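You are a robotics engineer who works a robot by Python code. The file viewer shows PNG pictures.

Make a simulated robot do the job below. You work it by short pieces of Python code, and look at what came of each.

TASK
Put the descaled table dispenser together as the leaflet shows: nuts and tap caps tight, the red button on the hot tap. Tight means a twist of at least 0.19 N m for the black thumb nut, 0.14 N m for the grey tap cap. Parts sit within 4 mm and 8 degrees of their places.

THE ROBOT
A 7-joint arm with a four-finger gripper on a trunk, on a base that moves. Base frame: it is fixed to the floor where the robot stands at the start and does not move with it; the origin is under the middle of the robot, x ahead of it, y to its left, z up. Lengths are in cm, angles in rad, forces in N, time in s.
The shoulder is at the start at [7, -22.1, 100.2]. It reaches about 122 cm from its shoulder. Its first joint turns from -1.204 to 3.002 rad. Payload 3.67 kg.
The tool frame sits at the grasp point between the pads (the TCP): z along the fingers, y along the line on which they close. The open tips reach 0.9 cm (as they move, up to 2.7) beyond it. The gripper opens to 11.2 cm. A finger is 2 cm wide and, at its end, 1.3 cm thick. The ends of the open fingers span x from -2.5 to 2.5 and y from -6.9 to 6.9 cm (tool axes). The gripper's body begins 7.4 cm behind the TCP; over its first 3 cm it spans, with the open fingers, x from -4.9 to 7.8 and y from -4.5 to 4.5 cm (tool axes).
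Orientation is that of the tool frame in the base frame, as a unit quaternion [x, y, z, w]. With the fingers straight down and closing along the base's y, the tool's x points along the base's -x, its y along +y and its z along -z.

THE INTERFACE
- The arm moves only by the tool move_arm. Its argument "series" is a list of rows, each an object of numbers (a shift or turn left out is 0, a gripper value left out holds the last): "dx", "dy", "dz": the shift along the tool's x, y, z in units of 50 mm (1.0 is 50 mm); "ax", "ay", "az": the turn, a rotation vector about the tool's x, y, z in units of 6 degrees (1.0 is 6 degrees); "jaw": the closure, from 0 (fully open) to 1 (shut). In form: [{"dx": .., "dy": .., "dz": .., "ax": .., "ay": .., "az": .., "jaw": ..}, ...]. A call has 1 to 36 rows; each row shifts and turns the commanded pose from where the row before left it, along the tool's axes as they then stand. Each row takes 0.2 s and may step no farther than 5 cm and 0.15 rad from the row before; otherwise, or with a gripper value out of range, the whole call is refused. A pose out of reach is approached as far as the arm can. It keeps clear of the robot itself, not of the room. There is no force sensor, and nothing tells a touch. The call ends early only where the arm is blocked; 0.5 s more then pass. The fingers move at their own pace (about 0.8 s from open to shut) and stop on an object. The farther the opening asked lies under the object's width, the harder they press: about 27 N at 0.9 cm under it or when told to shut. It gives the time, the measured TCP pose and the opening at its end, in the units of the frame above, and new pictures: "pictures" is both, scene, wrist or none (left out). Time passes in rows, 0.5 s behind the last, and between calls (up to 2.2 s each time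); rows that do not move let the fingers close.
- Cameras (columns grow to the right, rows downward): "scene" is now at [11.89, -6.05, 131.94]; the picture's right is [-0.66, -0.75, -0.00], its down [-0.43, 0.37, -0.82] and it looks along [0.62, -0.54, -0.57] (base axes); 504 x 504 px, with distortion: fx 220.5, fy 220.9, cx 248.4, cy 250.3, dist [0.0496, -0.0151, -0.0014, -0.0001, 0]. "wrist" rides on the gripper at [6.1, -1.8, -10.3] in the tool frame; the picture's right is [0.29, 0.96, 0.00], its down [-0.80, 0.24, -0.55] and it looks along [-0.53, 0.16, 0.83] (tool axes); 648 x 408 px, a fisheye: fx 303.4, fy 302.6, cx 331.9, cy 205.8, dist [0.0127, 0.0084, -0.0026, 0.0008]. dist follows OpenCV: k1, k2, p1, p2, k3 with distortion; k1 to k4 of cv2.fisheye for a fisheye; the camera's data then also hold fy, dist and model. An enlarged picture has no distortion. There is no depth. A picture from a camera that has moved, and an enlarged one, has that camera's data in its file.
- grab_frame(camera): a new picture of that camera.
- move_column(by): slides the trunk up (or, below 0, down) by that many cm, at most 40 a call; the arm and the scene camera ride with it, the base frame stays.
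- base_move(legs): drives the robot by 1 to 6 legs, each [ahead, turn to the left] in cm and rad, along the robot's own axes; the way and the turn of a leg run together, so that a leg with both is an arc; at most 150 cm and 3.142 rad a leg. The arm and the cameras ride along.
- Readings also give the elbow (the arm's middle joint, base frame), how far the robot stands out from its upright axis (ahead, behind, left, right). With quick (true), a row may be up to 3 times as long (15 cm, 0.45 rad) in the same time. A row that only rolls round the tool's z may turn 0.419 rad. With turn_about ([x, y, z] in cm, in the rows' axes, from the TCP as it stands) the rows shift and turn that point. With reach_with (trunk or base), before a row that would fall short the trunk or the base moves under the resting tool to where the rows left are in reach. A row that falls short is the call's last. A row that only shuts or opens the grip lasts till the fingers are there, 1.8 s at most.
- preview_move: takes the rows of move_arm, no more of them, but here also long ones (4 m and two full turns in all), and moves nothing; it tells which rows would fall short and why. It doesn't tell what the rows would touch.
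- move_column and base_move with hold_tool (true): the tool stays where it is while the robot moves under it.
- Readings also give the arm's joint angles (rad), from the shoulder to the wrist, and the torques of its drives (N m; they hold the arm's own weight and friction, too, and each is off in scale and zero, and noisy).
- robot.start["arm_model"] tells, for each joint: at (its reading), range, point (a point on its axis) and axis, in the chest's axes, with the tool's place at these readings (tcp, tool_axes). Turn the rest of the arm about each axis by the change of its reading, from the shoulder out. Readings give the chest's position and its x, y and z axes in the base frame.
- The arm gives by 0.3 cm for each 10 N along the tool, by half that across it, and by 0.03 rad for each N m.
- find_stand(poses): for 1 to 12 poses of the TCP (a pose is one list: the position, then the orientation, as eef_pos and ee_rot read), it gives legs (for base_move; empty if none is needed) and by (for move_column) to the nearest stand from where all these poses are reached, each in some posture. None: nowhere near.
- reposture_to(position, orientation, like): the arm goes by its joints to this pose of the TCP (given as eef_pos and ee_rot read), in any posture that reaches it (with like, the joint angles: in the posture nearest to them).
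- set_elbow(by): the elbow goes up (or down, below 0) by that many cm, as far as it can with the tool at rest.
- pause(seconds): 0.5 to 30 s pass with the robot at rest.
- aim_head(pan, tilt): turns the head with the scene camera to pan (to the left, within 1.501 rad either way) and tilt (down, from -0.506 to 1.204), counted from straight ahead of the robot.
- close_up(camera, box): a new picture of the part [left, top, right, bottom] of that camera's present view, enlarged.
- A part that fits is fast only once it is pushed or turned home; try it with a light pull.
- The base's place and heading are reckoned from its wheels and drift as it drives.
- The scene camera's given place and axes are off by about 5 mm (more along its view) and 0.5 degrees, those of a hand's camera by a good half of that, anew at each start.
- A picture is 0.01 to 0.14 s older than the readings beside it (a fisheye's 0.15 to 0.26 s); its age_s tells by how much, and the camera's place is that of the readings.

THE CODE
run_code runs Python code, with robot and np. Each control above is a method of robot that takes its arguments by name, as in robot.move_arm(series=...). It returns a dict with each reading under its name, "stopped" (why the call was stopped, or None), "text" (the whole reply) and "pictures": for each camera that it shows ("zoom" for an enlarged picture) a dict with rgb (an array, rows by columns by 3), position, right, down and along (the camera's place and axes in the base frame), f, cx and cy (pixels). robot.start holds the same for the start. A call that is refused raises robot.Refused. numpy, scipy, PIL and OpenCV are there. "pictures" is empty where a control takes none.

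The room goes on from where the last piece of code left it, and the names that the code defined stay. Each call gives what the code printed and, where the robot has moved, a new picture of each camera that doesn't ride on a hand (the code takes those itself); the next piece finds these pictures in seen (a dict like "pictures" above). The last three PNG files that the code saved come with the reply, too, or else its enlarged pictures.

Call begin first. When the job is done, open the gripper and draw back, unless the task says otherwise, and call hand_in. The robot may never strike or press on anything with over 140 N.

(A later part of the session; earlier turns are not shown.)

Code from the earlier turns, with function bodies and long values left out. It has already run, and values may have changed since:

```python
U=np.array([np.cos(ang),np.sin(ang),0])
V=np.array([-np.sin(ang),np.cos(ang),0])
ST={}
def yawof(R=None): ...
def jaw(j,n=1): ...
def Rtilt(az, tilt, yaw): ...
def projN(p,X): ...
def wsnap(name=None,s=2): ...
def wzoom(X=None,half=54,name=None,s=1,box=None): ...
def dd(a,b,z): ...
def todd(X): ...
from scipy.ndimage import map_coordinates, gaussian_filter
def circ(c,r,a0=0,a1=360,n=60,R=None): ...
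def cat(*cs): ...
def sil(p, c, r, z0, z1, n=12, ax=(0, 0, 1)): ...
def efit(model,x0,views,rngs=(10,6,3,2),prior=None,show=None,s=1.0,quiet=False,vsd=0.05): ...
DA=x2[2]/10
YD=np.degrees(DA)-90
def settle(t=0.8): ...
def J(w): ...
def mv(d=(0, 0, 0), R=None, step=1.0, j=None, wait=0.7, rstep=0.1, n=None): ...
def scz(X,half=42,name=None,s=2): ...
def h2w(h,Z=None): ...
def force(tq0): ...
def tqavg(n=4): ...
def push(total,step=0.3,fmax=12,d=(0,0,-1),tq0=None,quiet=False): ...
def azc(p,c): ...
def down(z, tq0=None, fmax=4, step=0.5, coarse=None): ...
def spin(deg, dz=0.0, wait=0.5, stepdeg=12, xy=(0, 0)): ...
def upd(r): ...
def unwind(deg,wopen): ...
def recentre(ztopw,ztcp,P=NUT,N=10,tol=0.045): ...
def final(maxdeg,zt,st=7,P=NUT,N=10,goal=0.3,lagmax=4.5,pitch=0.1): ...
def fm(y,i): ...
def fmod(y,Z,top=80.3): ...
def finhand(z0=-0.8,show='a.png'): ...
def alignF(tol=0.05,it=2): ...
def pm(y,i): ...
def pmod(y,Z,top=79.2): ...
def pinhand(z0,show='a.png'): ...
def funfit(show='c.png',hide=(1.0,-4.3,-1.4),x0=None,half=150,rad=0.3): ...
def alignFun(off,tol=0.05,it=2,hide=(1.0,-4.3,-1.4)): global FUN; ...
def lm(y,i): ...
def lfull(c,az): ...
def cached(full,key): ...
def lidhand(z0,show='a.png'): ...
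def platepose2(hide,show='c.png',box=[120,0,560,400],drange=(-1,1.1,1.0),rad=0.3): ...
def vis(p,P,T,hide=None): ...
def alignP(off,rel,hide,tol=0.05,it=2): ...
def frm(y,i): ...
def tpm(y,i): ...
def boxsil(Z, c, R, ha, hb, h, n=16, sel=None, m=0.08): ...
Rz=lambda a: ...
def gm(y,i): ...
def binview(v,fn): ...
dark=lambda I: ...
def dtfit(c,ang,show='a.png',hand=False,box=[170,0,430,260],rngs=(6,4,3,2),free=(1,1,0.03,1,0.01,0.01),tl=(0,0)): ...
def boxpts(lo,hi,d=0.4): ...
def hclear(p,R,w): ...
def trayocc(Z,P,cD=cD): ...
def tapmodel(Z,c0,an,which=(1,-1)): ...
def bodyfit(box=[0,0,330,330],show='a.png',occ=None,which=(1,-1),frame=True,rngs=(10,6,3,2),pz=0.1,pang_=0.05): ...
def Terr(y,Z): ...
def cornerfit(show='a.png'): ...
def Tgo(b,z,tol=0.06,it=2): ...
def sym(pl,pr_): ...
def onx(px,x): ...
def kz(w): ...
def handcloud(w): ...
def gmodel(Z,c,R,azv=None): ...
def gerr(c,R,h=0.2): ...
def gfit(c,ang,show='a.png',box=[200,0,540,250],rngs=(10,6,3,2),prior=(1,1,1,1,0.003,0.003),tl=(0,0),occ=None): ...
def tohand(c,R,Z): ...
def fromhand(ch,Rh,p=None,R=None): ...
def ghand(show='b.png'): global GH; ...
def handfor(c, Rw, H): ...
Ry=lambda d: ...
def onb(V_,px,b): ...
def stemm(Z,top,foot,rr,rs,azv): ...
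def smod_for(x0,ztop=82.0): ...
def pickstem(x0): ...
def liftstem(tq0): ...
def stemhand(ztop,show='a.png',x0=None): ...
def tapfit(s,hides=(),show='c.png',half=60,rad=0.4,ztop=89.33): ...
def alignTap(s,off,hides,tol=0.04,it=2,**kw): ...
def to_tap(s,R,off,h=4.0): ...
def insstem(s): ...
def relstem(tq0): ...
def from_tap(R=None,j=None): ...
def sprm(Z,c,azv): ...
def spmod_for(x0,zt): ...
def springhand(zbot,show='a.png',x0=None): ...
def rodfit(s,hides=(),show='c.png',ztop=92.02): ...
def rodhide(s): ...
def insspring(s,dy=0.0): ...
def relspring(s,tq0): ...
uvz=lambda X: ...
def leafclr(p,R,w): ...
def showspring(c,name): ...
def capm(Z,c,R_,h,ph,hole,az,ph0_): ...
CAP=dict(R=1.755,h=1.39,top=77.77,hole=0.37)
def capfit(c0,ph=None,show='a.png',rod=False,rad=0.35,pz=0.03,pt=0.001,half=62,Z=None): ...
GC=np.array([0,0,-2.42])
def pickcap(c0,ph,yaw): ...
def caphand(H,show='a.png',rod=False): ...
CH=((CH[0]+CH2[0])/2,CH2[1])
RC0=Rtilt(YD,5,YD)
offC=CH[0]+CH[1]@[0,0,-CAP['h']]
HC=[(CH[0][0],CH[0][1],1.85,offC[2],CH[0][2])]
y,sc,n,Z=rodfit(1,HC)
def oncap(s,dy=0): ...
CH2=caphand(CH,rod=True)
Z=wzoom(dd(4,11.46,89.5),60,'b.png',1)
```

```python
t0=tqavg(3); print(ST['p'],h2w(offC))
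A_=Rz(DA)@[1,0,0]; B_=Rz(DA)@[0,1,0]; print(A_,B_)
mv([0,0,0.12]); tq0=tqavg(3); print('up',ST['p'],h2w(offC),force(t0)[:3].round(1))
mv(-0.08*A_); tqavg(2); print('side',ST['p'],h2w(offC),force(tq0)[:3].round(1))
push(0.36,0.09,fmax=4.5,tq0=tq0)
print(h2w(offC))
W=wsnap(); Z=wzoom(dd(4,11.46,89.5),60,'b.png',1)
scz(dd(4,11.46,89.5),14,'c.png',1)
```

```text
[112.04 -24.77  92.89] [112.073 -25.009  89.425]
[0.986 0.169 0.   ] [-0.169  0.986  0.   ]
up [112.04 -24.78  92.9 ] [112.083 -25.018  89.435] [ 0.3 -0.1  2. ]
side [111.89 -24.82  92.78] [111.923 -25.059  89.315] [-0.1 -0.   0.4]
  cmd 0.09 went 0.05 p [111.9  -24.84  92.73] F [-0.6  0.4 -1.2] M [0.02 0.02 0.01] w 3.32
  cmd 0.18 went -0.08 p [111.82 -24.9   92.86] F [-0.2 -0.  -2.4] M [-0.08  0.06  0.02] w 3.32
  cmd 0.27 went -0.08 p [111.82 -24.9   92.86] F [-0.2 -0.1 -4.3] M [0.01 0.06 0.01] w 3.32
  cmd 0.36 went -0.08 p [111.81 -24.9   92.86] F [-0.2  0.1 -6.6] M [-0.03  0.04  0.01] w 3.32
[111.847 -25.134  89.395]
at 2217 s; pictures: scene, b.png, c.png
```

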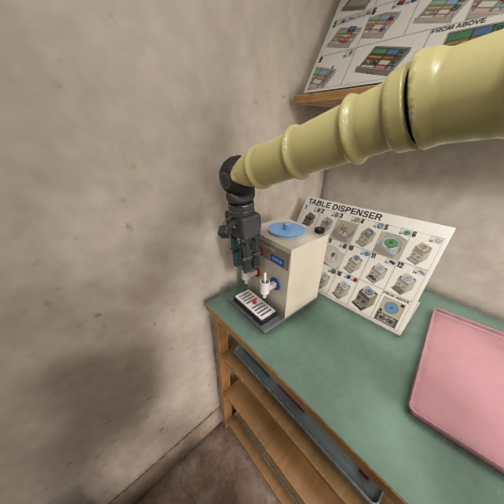

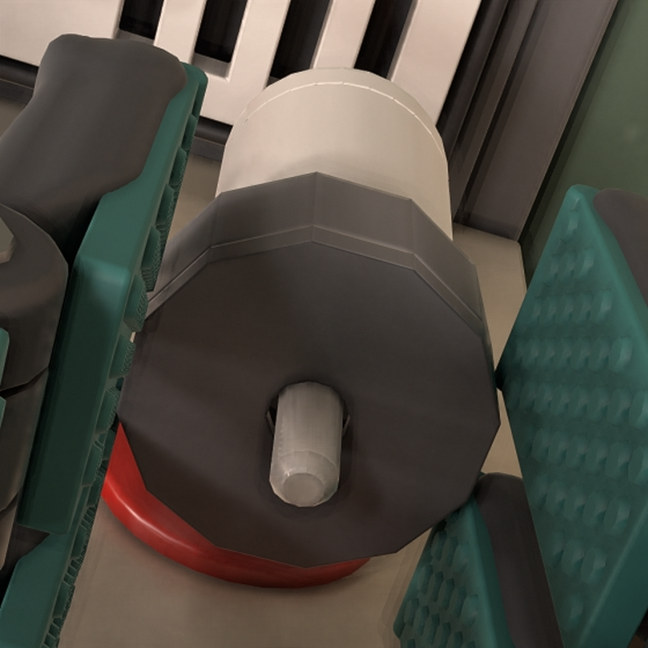

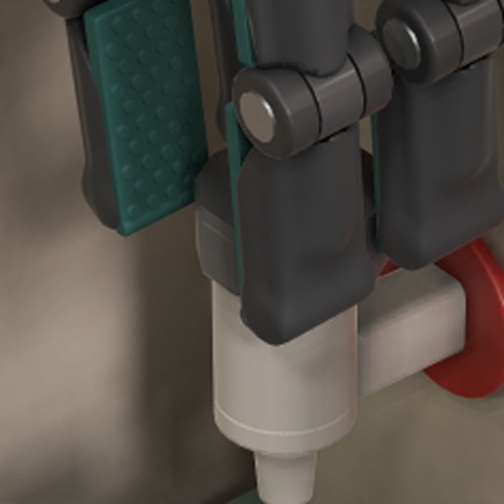

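```python
mv([0,0,0.3]); tqavg(2); print(ST['p'],force(tq0)[:3].round(1))
def tapfit2(s,show='c.png',Z=None,zs=(86.33,85.95),x0=None):
    X=dd(4*s,11.46,89.33) if x0 is None else x0
    if Z is None: W=wsnap(); Z=wzoom(X-[0,0,0.3],60)
    az=azc(Z,X[:2])
    def full(y):
        c=np.array([y[0],y[1],0.])
        return cat(sil(Z,c[:2],1.3,86.4,87.6,8),circ(c+[0,0,zs[1]],1.3,az-50,az+50,14))
    y=efit(lambda y,i:full(y),X[:2],[Z],(8,5,3,2),show=show); return y,Z
yT,Z=tapfit2(1); print(todd(np.r_[yT,0]))
c,Rw=fromhand(*CH); yC=capfit(c,np.arctan2(Rw[1,0],Rw[0,0]),show='a.png',rod=True,rad=0.15,pz=0.05,pt=0.3,Z=Z); print(todd(yC[:3]),np.degrees(yC[4:]/10))
Sz=scz(dd(4,11.46,88.5),10,'b.png',2)
```

```text
[111.82 -24.91  92.86] [-0.2 -0.3  0. ]
fit [111.949 -25.029] n 29 med|r| 0.31 inl 0.76 
[ 4.055 11.505  0.   ]
[ 3.992 11.318 90.734] [-0.386  0.173]
at 2219 s; pictures: scene, c.png, a.png, b.png
```

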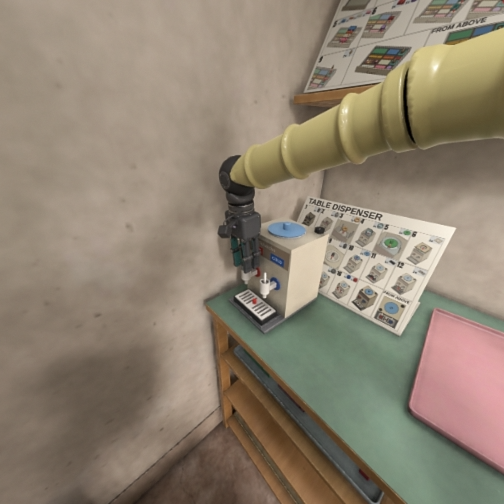

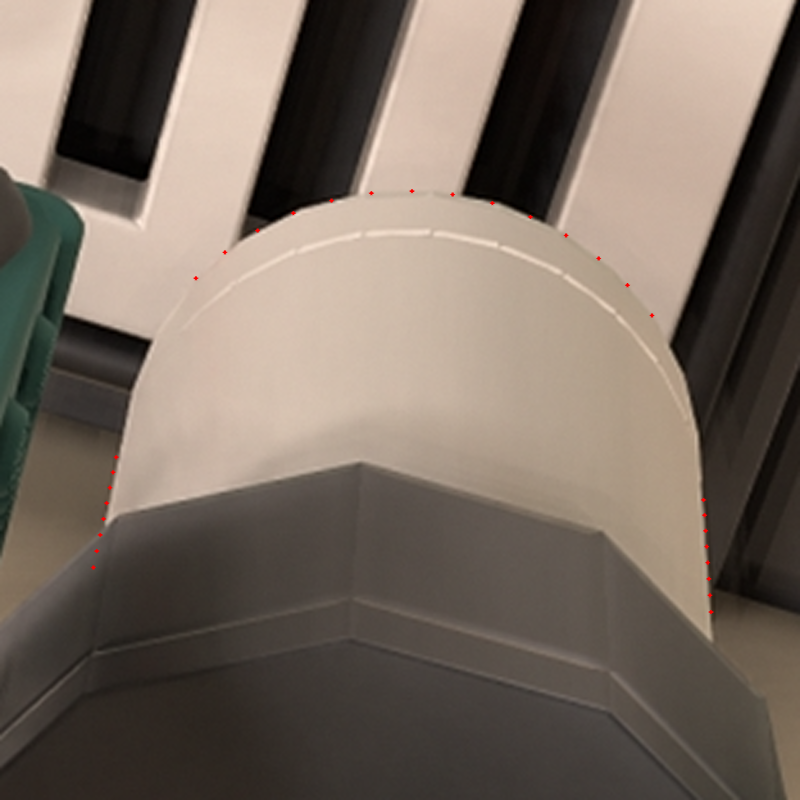

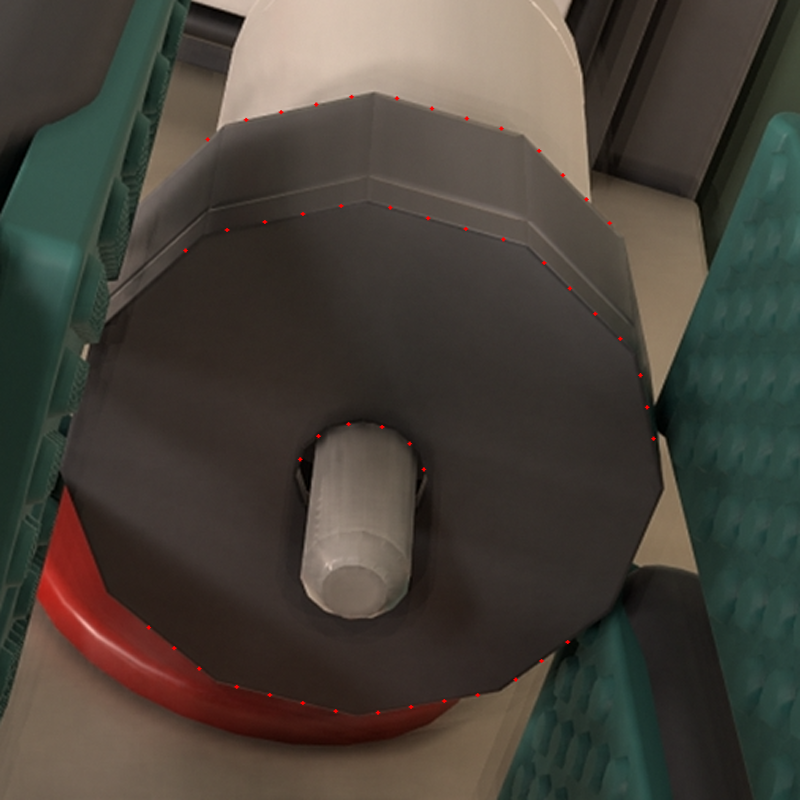

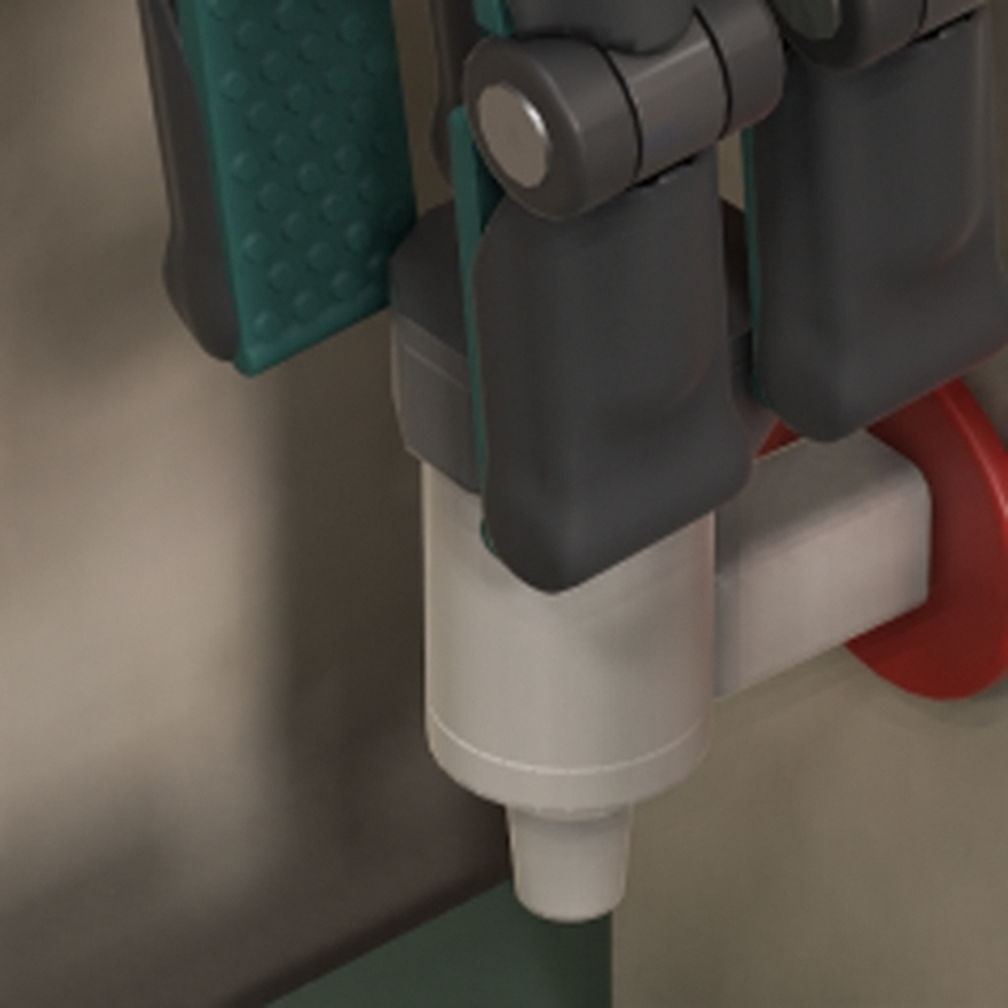

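```python
def caperr(s,show=True):
    yT,Z=tapfit2(s,show='c.png' if show else None)
    c,Rw=fromhand(*CH); yC=capfit(c,np.arctan2(Rw[1,0],Rw[0,0]),show='a.png' if show else None,rod=True,rad=0.15,pz=0.05,pt=0.3,Z=Z)
    e=yT[:2]-yC[:2]; print('tap',todd(np.r_[yT,0])[:2],'cap',todd(yC[:3]),'tilt',np.degrees(yC[4:]/10).round(1),'err(a,b)',(Rz(-DA)@np.r_[e,0])[:2]); return e,yC
mv([0,0,0.12]); tq0=tqavg(2); e,yC=caperr(1,False)
for k in range(3):
    mv(np.r_[0.8*e,0]); tqavg(2); print('F',force(tq0)[:3].round(1),ST['p']); e,yC=caperr(1)
    if np.linalg.norm(e)<0.04: break
```

```text
fit [111.916 -25.029] n 29 med|r| 0.44 inl 0.76 
tap [ 4.022 11.511] cap [ 3.971 11.287 90.76 ] tilt [-0.5  0.2] err(a,b) [0.051 0.224]
F [ 0.1 -0.2 -0. ] [111.88 -24.84  92.86]
fit [111.969 -25.012] n 28 med|r| 0.34 inl 0.93 
tap [ 4.077 11.519] cap [ 4.067 11.496 90.756] tilt [-0.3 -0.1] err(a,b) [0.009 0.022]
at 2224 s; pictures: scene, c.png, a.png
```

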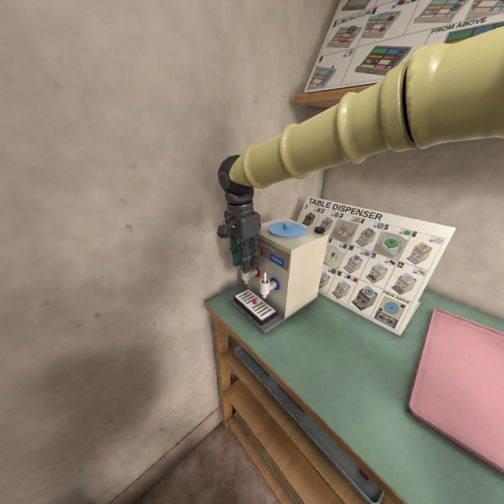

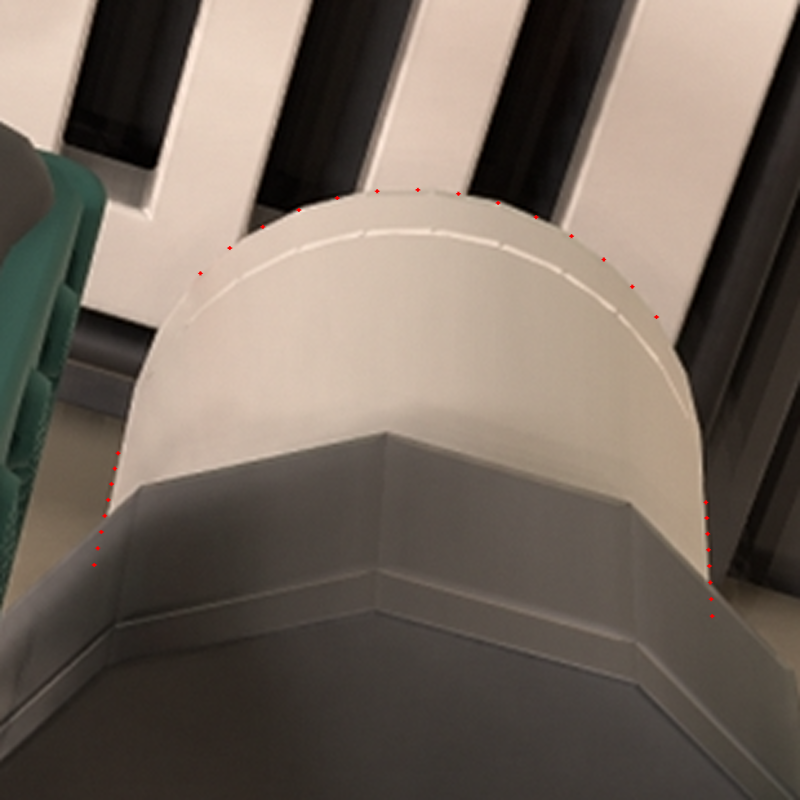

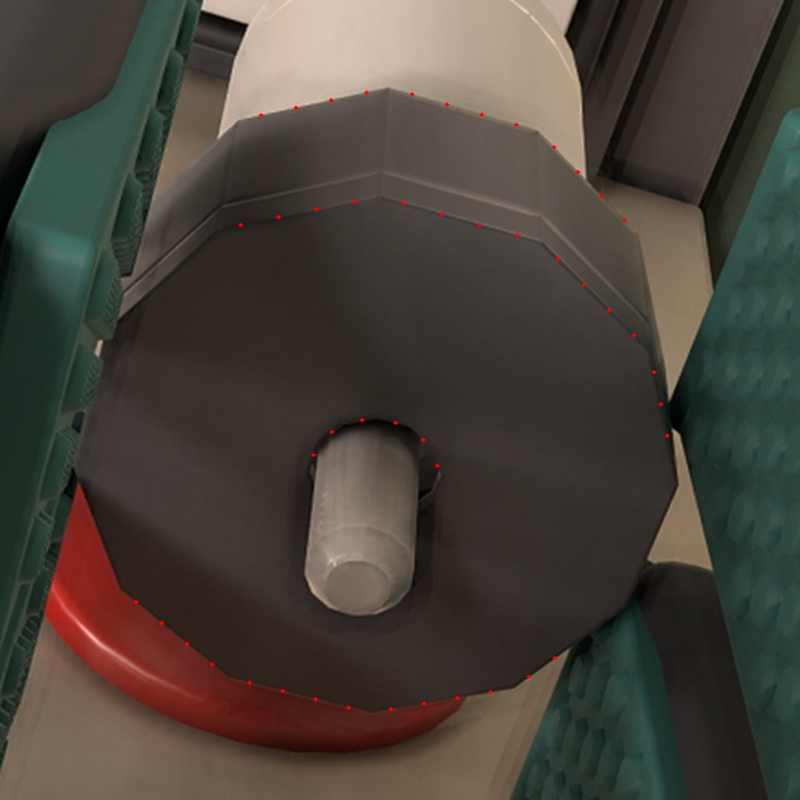

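```python
push(0.8,0.1,fmax=3.0,tq0=tq0); e,yC=caperr(1)
```

```text
cmd 0.10 went 0.13 p [111.92 -24.79  92.73] F [-0.2 -0.1  0.4] M [ 0.03 -0.02  0.04] w 3.32
  cmd 0.20 went 0.15 p [111.96 -24.63  92.71] F [ 0.5  0.3 -0.4] M [ 0.05 -0.11  0.01] w 3.32
  cmd 0.30 went 0.22 p [111.89 -24.76  92.64] F [ 0.1 -0.1 -0.2] M [ 0.    0.01 -0.  ] w 3.32
  cmd 0.40 went 0.41 p [111.83 -24.76  92.45] F [-0.4 -0.4  0.6] M [ 0.06 -0.05  0.01] w 3.32
  cmd 0.50 went 0.50 p [111.97 -24.86  92.36] F [0.1 0.2 0.1] M [ 0.    0.01 -0.01] w 3.32
  cmd 0.60 went 0.65 p [111.81 -24.74  92.21] F [ 0.2  3.3 -0.6] M [-0.07  0.12 -0.04] w 3.32
  cmd 0.70 went 0.65 p [111.82 -24.73  92.21] F [ 2.   2.8 -3. ] M [ 0.03 -0.14  0.01] w 3.32
fit [111.923 -25.087] n 20 med|r| 0.39 inl 0.75 
tap [ 4.019 11.453] cap [ 3.997 11.564 90.118] tilt [0.1 0. ] err(a,b) [ 0.022 -0.111]
at 2231 s; pictures: scene, c.png, a.png
```

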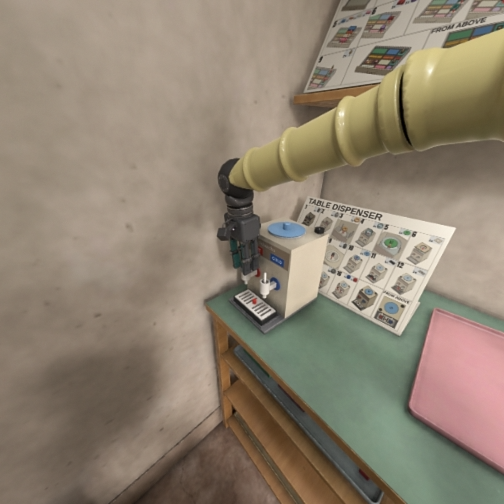

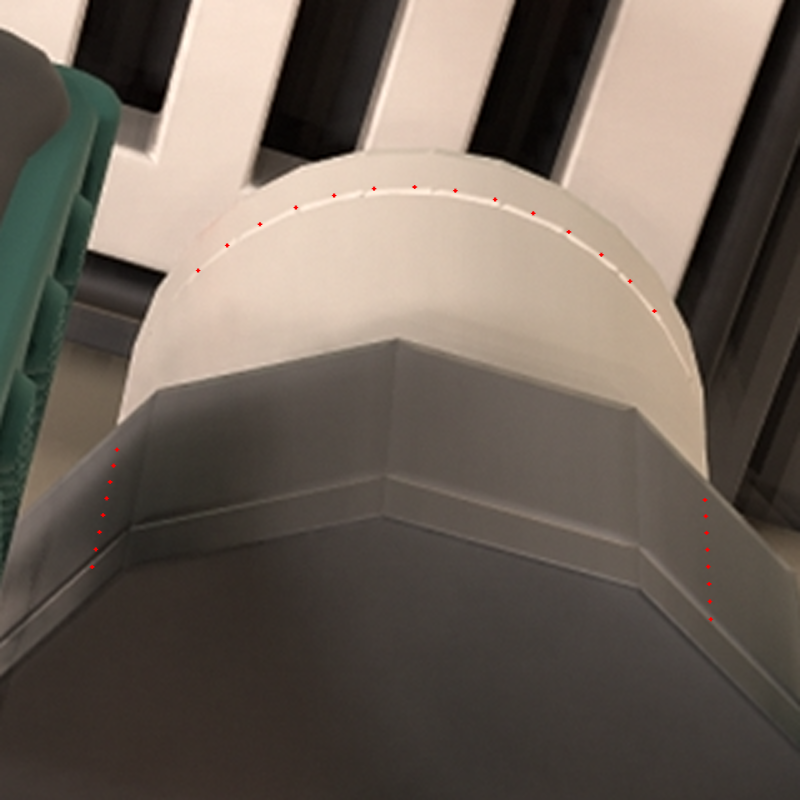

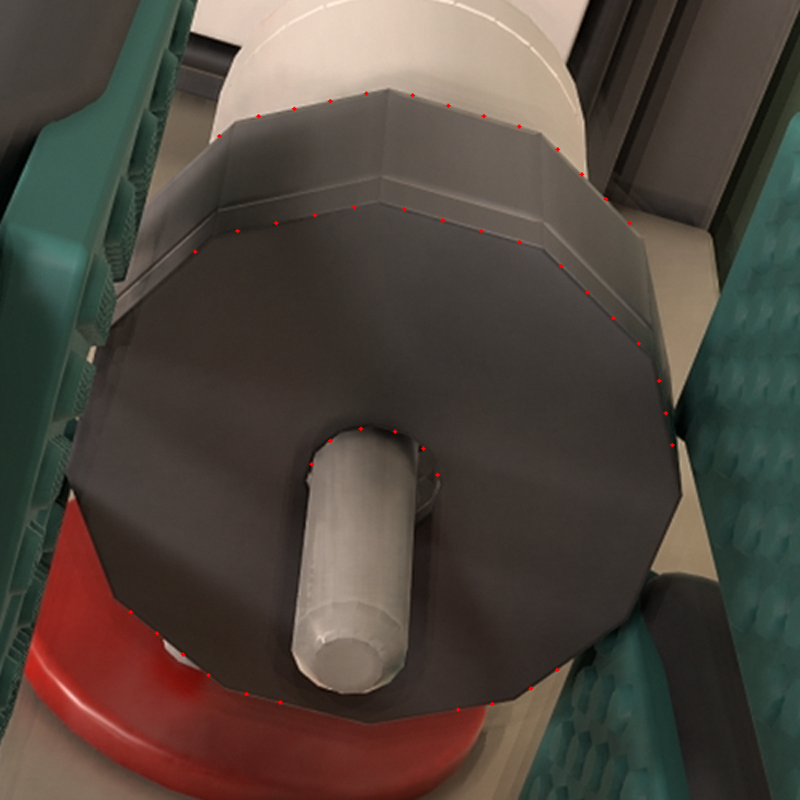

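```python
import types
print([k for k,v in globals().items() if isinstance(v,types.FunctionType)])
tqavg(2); F=force(tq0); print(F.round(2))
mv(np.r_[-F[:2]*0.015,0]); tqavg(2); F=force(tq0); print(F.round(2),ST['p'])
def capnow(c=None,ph=None,show=None):
    c=ST['cap'][:3] if c is None else c
    y=capfit(c,ph,show=show,rod=True,rad=0.2,pz=0.15,pt=0.02); ST['cap']=y
    print('  cap',todd(y[:3]),'phase %.1f'%(np.degrees(y[3])%30),'tilt',np.degrees(y[4:]/10).round(1),'sc %.2f'%ST['sc']); return y
capnow(yC[:3])
t7b=ST['tq'][6]
for k in range(3):
    spin(5,-0.005); tqavg(1); print('yaw %.1f'%(yawof()-YD),'t7 %.2f (%.2f)'%(ST['tq'][6],t7b),force(tq0)[:3].round(1),ST['p'],ST['w'])
capnow(show='a.png'); print(hclear(ST['p'],ST['R'],4.3))
```

```text
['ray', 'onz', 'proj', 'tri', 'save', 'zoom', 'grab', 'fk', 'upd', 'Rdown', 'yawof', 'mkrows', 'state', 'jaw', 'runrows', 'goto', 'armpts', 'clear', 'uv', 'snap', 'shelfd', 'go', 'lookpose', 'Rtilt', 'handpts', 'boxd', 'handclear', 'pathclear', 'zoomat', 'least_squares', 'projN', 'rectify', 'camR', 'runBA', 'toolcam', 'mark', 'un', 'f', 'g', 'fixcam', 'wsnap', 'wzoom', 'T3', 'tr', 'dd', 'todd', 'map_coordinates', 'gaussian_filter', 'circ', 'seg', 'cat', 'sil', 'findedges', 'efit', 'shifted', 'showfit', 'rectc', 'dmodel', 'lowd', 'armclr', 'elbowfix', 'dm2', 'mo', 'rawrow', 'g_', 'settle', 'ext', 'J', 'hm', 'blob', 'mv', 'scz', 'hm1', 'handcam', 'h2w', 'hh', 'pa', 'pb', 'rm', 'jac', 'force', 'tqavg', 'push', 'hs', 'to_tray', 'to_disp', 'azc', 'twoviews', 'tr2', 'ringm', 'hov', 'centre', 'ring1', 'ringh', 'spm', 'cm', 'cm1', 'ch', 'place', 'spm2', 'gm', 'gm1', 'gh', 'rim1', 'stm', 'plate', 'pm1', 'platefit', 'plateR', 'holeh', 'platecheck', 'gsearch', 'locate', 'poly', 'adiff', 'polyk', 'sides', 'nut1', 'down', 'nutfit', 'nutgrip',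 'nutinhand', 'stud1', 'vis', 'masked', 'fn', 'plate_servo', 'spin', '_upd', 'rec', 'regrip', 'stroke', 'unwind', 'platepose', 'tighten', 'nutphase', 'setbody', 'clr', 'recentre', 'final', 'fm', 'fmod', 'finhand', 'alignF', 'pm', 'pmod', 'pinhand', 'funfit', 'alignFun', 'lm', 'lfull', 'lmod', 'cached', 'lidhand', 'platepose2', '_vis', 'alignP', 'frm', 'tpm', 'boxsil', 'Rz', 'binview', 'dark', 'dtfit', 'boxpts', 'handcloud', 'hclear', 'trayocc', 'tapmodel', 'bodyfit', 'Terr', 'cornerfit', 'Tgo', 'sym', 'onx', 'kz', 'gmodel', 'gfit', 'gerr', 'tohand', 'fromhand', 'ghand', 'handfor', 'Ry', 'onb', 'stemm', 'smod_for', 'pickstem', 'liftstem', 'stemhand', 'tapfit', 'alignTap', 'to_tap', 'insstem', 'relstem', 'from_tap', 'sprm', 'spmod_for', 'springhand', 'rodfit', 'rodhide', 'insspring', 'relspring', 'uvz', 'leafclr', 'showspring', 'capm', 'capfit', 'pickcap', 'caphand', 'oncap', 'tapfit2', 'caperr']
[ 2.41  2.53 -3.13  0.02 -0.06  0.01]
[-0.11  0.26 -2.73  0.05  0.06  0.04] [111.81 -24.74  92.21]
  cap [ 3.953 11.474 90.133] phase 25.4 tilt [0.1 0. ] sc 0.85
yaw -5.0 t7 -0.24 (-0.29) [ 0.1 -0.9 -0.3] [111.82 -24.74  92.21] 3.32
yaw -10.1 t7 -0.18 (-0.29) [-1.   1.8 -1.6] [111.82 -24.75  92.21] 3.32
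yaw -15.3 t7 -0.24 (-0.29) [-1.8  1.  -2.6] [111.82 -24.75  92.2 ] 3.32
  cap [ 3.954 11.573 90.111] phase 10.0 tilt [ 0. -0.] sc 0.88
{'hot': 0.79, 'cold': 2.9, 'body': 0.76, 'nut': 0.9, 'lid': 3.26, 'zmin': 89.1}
at 2238 s; pictures: scene, a.png
```

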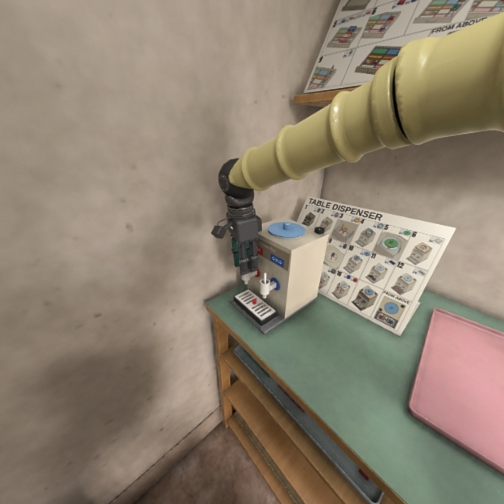

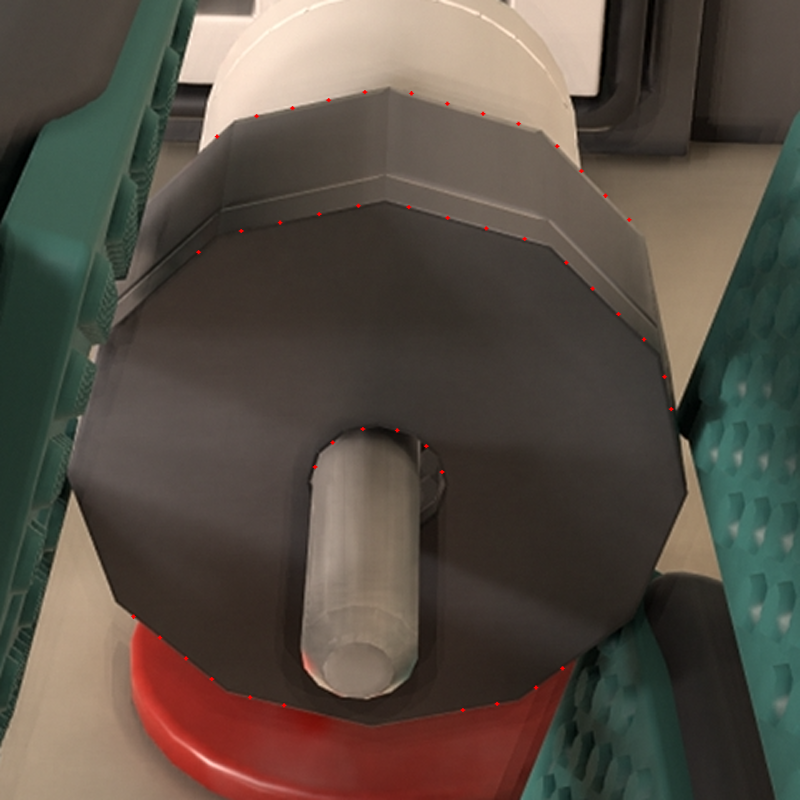

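```python
def capopen():
    mv([0,0,0.08],wait=0); jaw(J(3.7)); jaw(J(4.25)); settle(0.5)
def capunwind(th=15):
    d=(yawof()-YD+180)%360-180
    spin(-(th-d),wait=0.5)
def capalign(tol=0.05,it=2,ph=None):
    for k in range(it+1):
        y=capnow(ph=ph); ph=y[3]; e=np.r_[y[:2],y[2]-0.37]-h2w(GC+np.array([0.02,0,0]),ST['Z'])
        if (np.linalg.norm(e[:2])<tol and abs(e[2])<0.08) or k==it: break
        mv(0.8*e,wait=0.5)
    print('  align err',e.round(2),'zaxis',ST['R'][:,2].round(3)); return y
def capstroke(deg=30,n=3,press=0.08,dz=-0.03,tlim=0.3):
    tq=tqavg(2); jaw(J(3.6)); jaw(J(3.2)); jaw(1); settle(0.5); tqavg(1); F=force(tq); print('  grip w',ST['w'],'F',F[:3].round(1),'t7 %.2f'%ST['tq'][6])
    mv(np.r_[-F[:2]*0.012*(np.linalg.norm(F[:2])>1.5),-press-0.02*F[2]],wait=0.5); out=[]
    for k in range(n):
        spin(deg/n,-dz/n*DZS); F=force(tq); out.append('%.1f: t7 %.2f F %s w %.2f'%(yawof()-YD,ST['tq'][6],F[:3].round(1),ST['w']))
        if abs(ST['tq'][6]+0.24)>tlim: break
    print('  ',' | '.join(out)); return ST['tq'][6]+0.24
capopen(); y=capnow(); capunwind(15); print(yawof()-YD,hclear(ST['p'],ST['R'],4.3)); y=capalign(); capnow(show='a.png',ph=y[3])
```

```text
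  cap [ 4.022 11.501 90.076] phase 9.9 tilt [0.1 0. ] sc 0.86
15.05322522989762 {'hot': 0.85, 'cold': 2.97, 'body': 0.78, 'nut': 1.1, 'lid': 2.78, 'zmin': 89.05}
  cap [ 4.005 11.536 90.064] phase 9.9 tilt [-0. -0.] sc 0.81
  cap [ 4.01  11.525 90.059] phase 9.9 tilt [-0. -0.] sc 0.81
  cap [ 3.947 11.537 90.167] phase 10.1 tilt [-0. -0.] sc 0.75
  align err [ 0.04 -0.02  0.02] zaxis [ 0.011 -0.087 -0.996]
  cap [ 3.947 11.538 90.17 ] phase 10.1 tilt [-0. -0.] sc 0.78
at 2244 s; pictures: scene, a.png
```

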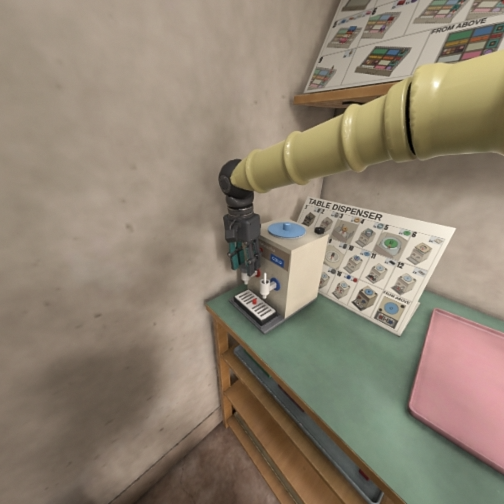

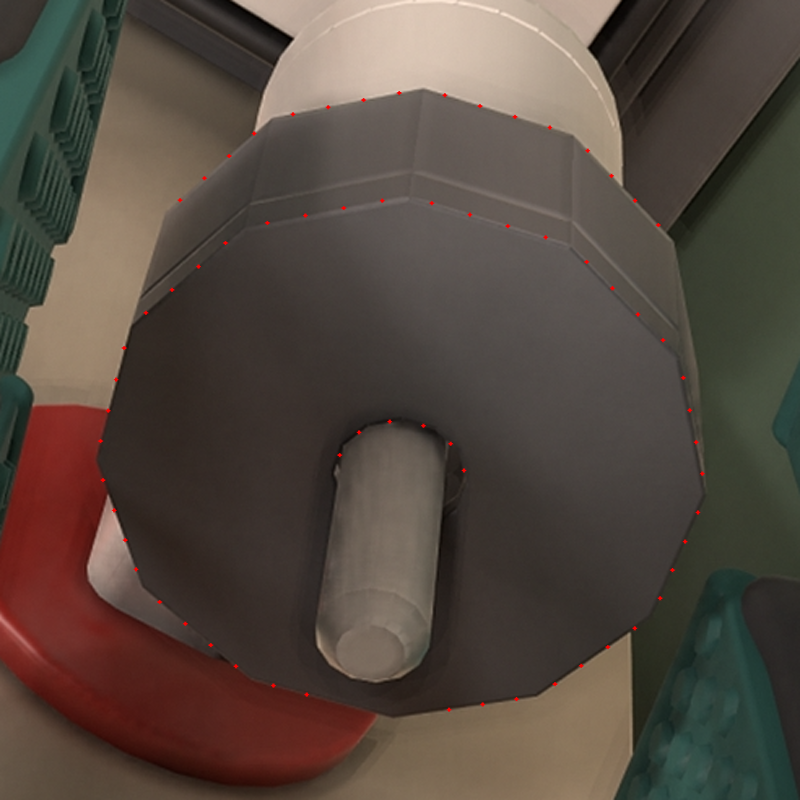

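```python
DZS=1; TOT=15
def capcycle(nmax,tlim=0.2):
    global TOT
    for i in range(nmax):
        y0=yawof(); t=capstroke(30,3,tlim=tlim); TOT+=y0-yawof(); print('total %.0f'%TOT,'t %.2f'%t)
        if abs(t)>tlim: print('torque rise'); return True
        capopen(); capunwind(15); capalign(it=1,tol=0.07)
        c=hclear(ST['p'],ST['R'],4.3)
        if min(c['body'],c['nut'])<0.3: print(c); return False
    return False
capcycle(4); capnow(show='a.png'); print(hclear(ST['p'],ST['R'],4.3))
```

```text
grip w 3.35 F [ 0.3 -0.4 -0.7] t7 -0.28
   5.0: t7 -0.29 F [ 0.3 -1.7 -0.1] w 3.35 | -4.9: t7 -0.26 F [ 2.7  0.7 -0.3] w 3.35 | -14.9: t7 -0.17 F [ 3.6 -0.6 -2. ] w 3.35
total 45 t 0.07
  cap [ 4.057 11.475 90.083] phase 9.5 tilt [-0. -0.] sc 0.79
  align err [-0.03  0.01  0.04] zaxis [ 0.016 -0.086 -0.996]
  grip w 3.32 F [-0.2 -0.2 -0.3] t7 -0.25
   5.0: t7 -0.16 F [ 1.1 -1.3 -3.7] w 3.32 | -5.0: t7 -0.27 F [-0.  -2.2  0.3] w 3.32 | -14.8: t7 -0.18 F [ 3.8 -4.9 -0.7] w 3.32
total 75 t 0.06
  cap [ 3.962 11.511 90.112] phase 10.3 tilt [-0. -0.] sc 0.83
  cap [ 4.023 11.509 90.057] phase 10.3 tilt [-0. -0.] sc 0.77
  align err [ 0.01 -0.1  -0.03] zaxis [ 0.011 -0.09  -0.996]
  grip w 3.38 F [ 0.8 -0.1 -0.4] t7 -0.29
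   4.9: t7 -0.31 F [ 0.6 -0.9 -0.5] w 3.29 | -5.3: t7 -0.23 F [-2.3  0.4 -1.4] w 3.29 | -15.1: t7 -0.17 F [-2.1 -1.2 -1.8] w 3.34
total 104 t 0.07
  cap [ 4.01  11.515 89.953] phase 12.4 tilt [-0. -0.] sc 0.73
  cap [ 4.005 11.507 89.956] phase 12.4 tilt [-0. -0.] sc 0.77
  align err [ 0.06 -0.05  0.03] zaxis [ 0.009 -0.089 -0.996]
  grip w 3.35 F [ 0.6 -0.5 -0.8] t7 -0.27
   4.9: t7 -0.23 F [ 0.5 -2.3 -0.3] w 3.35 | -4.7: t7 -0.25 F [-0.3 -2.7 -0.5] w 3.35 | -15.0: t7 -0.27 F [ 0.3 -3.5 -0.7] w 3.35
total 134 t -0.03
  cap [ 3.966 11.556 90.041] phase 14.3 tilt [-0. -0.] sc 0.82
  cap [ 3.986 11.463 90.107] phase 14.5 tilt [-0. -0.] sc 0.81
  align err [-0.02 -0.01  0.01] zaxis [ 0.015 -0.091 -0.996]
  cap [ 3.985 11.463 90.105] phase 14.5 tilt [-0. -0.] sc 0.79
{'hot': 0.84, 'cold': 2.99, 'body': 0.7, 'nut': 1.07, 'lid': 2.73, 'zmin': 89.03}
at 2292 s; pictures: scene, a.png
```

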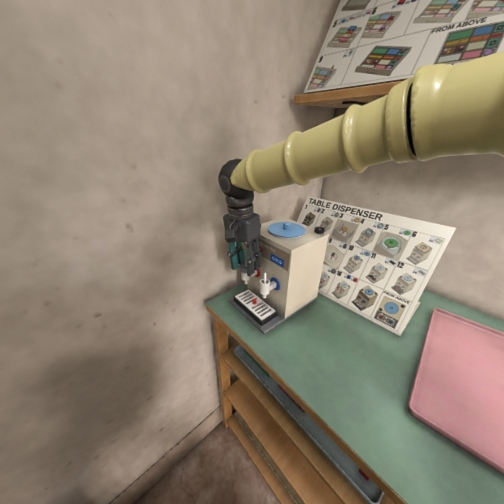

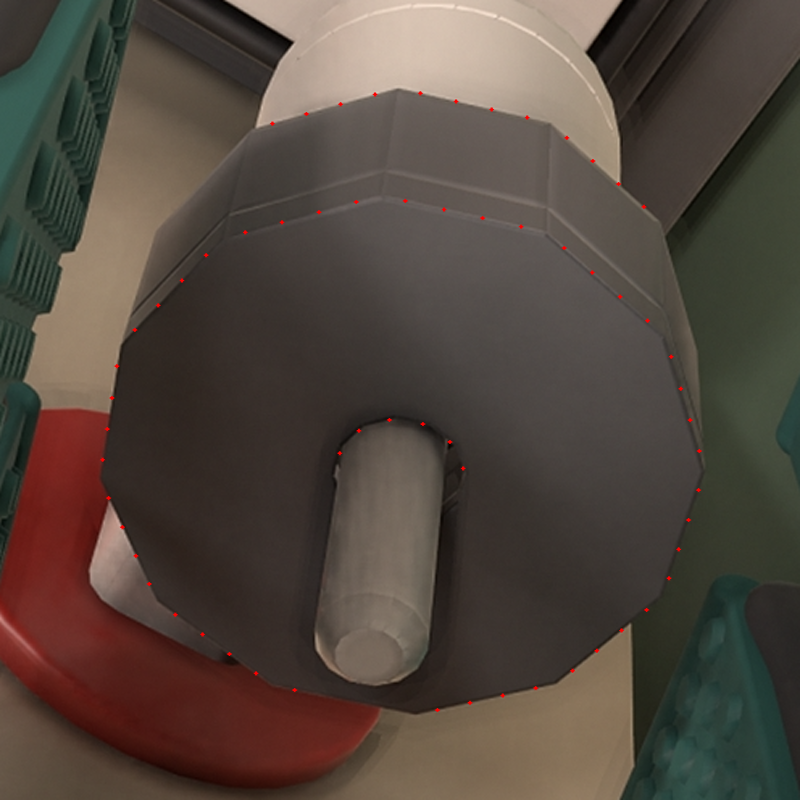

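```python
def capdepth(show=None):
    y=ST['cap']; Z=wzoom(np.r_[y[:2],88.0],50); az=azc(Z,y[:2]); I=gaussian_filter(Z['rgb'].astype(float).mean(2),1.0)
    zs=np.arange(y[2]-4.6,y[2]-2.4,0.005); sc=[]
    for z in zs:
        P,T=circ(np.r_[y[:2],z],1.29,az-40,az+40,30); a=projN(Z,P); sc.append(map_coordinates(I,[a[:,1],a[:,0]],order=1).mean())
    sc=np.array(sc); d=sc-gaussian_filter(sc,20); d2=np.minimum(sc-np.roll(sc,16),sc-np.roll(sc,-16)); d2[:20]=0; d2[-20:]=0; k=d2.argmax()
    return y[2]-zs[k],d2[k]
print(capdepth())
def capcycle(nmax,tlim=0.2):
    global TOT
    for i in range(nmax):
        y0=yawof(); t=capstroke(30,3,tlim=tlim); TOT+=y0-yawof(); print('total %.0f'%TOT,'t %.2f'%t)
        if abs(t)>tlim: print('torque rise'); return True
        capopen(); capunwind(15); capalign(it=1,tol=0.07); print('  top above seam %.3f (%.1f)'%capdepth())
        c=hclear(ST['p'],ST['R'],4.3)
        if min(c['body'],c['nut'])<0.3: print(c); return False
    return False
capcycle(8); capnow(show='a.png'); print(hclear(ST['p'],ST['R'],4.3)); Sz=scz(dd(4,11.46,88.5),10,'b.png',2)
```

```text
(np.float64(3.7950000000007265), np.float64(18.920823820381457))
  grip w 3.32 F [ 0.9 -0.1 -0.6] t7 -0.29
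   5.0: t7 -0.22 F [-3.8 -0.6 -1.3] w 3.28 | -4.9: t7 -0.25 F [-4.  -0.5 -1.7] w 3.28 | -14.9: t7 -0.31 F [-1.2 -2.9 -2. ] w 3.28
total 164 t -0.07
  cap [ 4.004 11.46  90.055] phase 17.2 tilt [-0. -0.] sc 0.75
  align err [ 0.07 -0.    0.03] zaxis [ 0.01  -0.092 -0.996]
  top above seam 3.795 (16.5)
  grip w 3.29 F [-3.2  0.7 -1.1] t7 -0.23
   4.9: t7 -0.20 F [-0.5 -1.3 -2.8] w 3.29 | -5.1: t7 -0.20 F [ 0.3 -1.6 -3.9] w 3.29 | -15.1: t7 -0.26 F [-0.4 -3.2 -2.7] w 3.23
total 194 t -0.02
  cap [ 4.016 11.532 89.929] phase 18.9 tilt [-0.1 -0. ] sc 0.69
  cap [ 4.006 11.523 90.032] phase 19.0 tilt [-0. -0.] sc 0.79
  align err [-0.02  0.06 -0.09] zaxis [ 0.013 -0.091 -0.996]
  top above seam 3.780 (17.3)
  grip w 3.3 F [ 0.2 -0.5 -0.5] t7 -0.24
   5.0: t7 -0.21 F [ 0.4 -1.7 -2.3] w 3.31 | -4.9: t7 -0.20 F [ 0.1 -1.8 -3.7] w 3.31 | -14.9: t7 -0.26 F [-0.6 -3.2 -3.3] w 3.31
total 224 t -0.02
  cap [ 3.948 11.553 89.933] phase 21.4 tilt [-0. -0.] sc 0.71
  cap [ 4.002 11.514 89.883] phase 21.2 tilt [-0. -0.] sc 0.80
  align err [ 0.03 -0.04 -0.01] zaxis [ 0.01  -0.087 -0.996]
  top above seam 3.755 (17.2)
  grip w 3.23 F [ 0.7 -0.5 -0.9] t7 -0.23
   5.0: t7 -0.28 F [-0.7 -2.3 -2.1] w 3.23 | -4.9: t7 -0.23 F [ 0.8 -2.5 -1.2] w 3.23 | -14.8: t7 -0.17 F [ 2.6 -0.7 -1. ] w 3.23
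total 253 t 0.07
  cap [ 3.973 11.473 89.977] phase 22.6 tilt [-0. -0.] sc 0.75
  cap [ 3.942 11.444 90.04 ] phase 22.6 tilt [-0. -0.] sc 0.78
  align err [-0.07  0.01 -0.  ] zaxis [ 0.015 -0.088 -0.996]
  top above seam 3.745 (17.9)
  grip w 3.24 F [ 0.5 -0.4 -0.5] t7 -0.28
   4.5: t7 -0.23 F [ 0.8 -1.7 -3.1] w 3.24 | -5.0: t7 -0.25 F [ 0.1 -2.3 -0.1] w 3.24 | -15.5: t7 -0.20 F [ 0.5 -3.5 -0.9] w 3.24
total 284 t 0.04
  cap [ 3.992 11.509 89.949] phase 23.1 tilt [-0. -0.] sc 0.74
  align err [ 0.01  0.   -0.01] zaxis [ 0.012 -0.086 -0.996]
  top above seam 3.725 (16.8)
  grip w 3.24 F [ 0.4 -0.4 -0.8] t7 -0.25
   5.0: t7 -0.21 F [ 2.3  0.5 -2.7] w 3.24 | -4.9: t7 -0.18 F [ 0.7 -2.3 -3.6] w 3.24 | -15.0: t7 -0.31 F [ 1.3 -1.3 -2.4] w 3.24
total 313 t -0.07
  cap [ 3.881 11.419 89.886] phase 23.9 tilt [-0. -0.] sc 0.77
  cap [ 3.98  11.44  89.936] phase 24.0 tilt [-0.  0.] sc 0.83
  align err [-0.03 -0.07 -0.  ] zaxis [ 0.012 -0.088 -0.996]
  top above seam 3.720 (17.7)
  grip w 3.21 F [ 1.2 -0.3 -0.2] t7 -0.29
   4.7: t7 -0.19 F [ 1.1 -1.4 -3.2] w 3.21 | -5.3: t7 -0.21 F [ 0.9 -2.4 -3.1] w 3.21 | -15.1: t7 -0.21 F [ 2.1 -1.6 -3.6] w 3.21
total 343 t 0.03
  cap [ 3.999 11.52  89.81 ] phase 24.3 tilt [-0. -0.] sc 0.69
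  align err [ 0.02 -0.05  0.04] zaxis [ 0.015 -0.088 -0.996]
  top above seam 3.695 (17.3)
  grip w 3.27 F [ 0.6 -1.4  2. ] t7 -0.27
   4.8: t7 -0.28 F [-1.1 -1.3 -0. ] w 3.23 | -5.1: t7 -0.26 F [-0.4 -2.3 -0.2] w 3.23 | -14.8: t7 -0.26 F [-0.1 -3.3 -1. ] w 3.23
total 373 t -0.02
  cap [ 3.88  11.529 89.871] phase 24.6 tilt [-0. -0.] sc 0.80
  cap [ 3.884 11.568 89.908] phase 24.8 tilt [-0. -0.] sc 0.80
  align err [ 0.02 -0.06 -0.01] zaxis [ 0.015 -0.091 -0.996]
  top above seam 3.680 (18.6)
  cap [ 3.884 11.569 89.911] phase 24.8 tilt [-0. -0.] sc 0.80
{'hot': 0.75, 'cold': 2.89, 'body': 0.89, 'nut': 1.24, 'lid': 2.75, 'zmin': 88.82}
at 2390 s; pictures: scene, a.png, b.png
```

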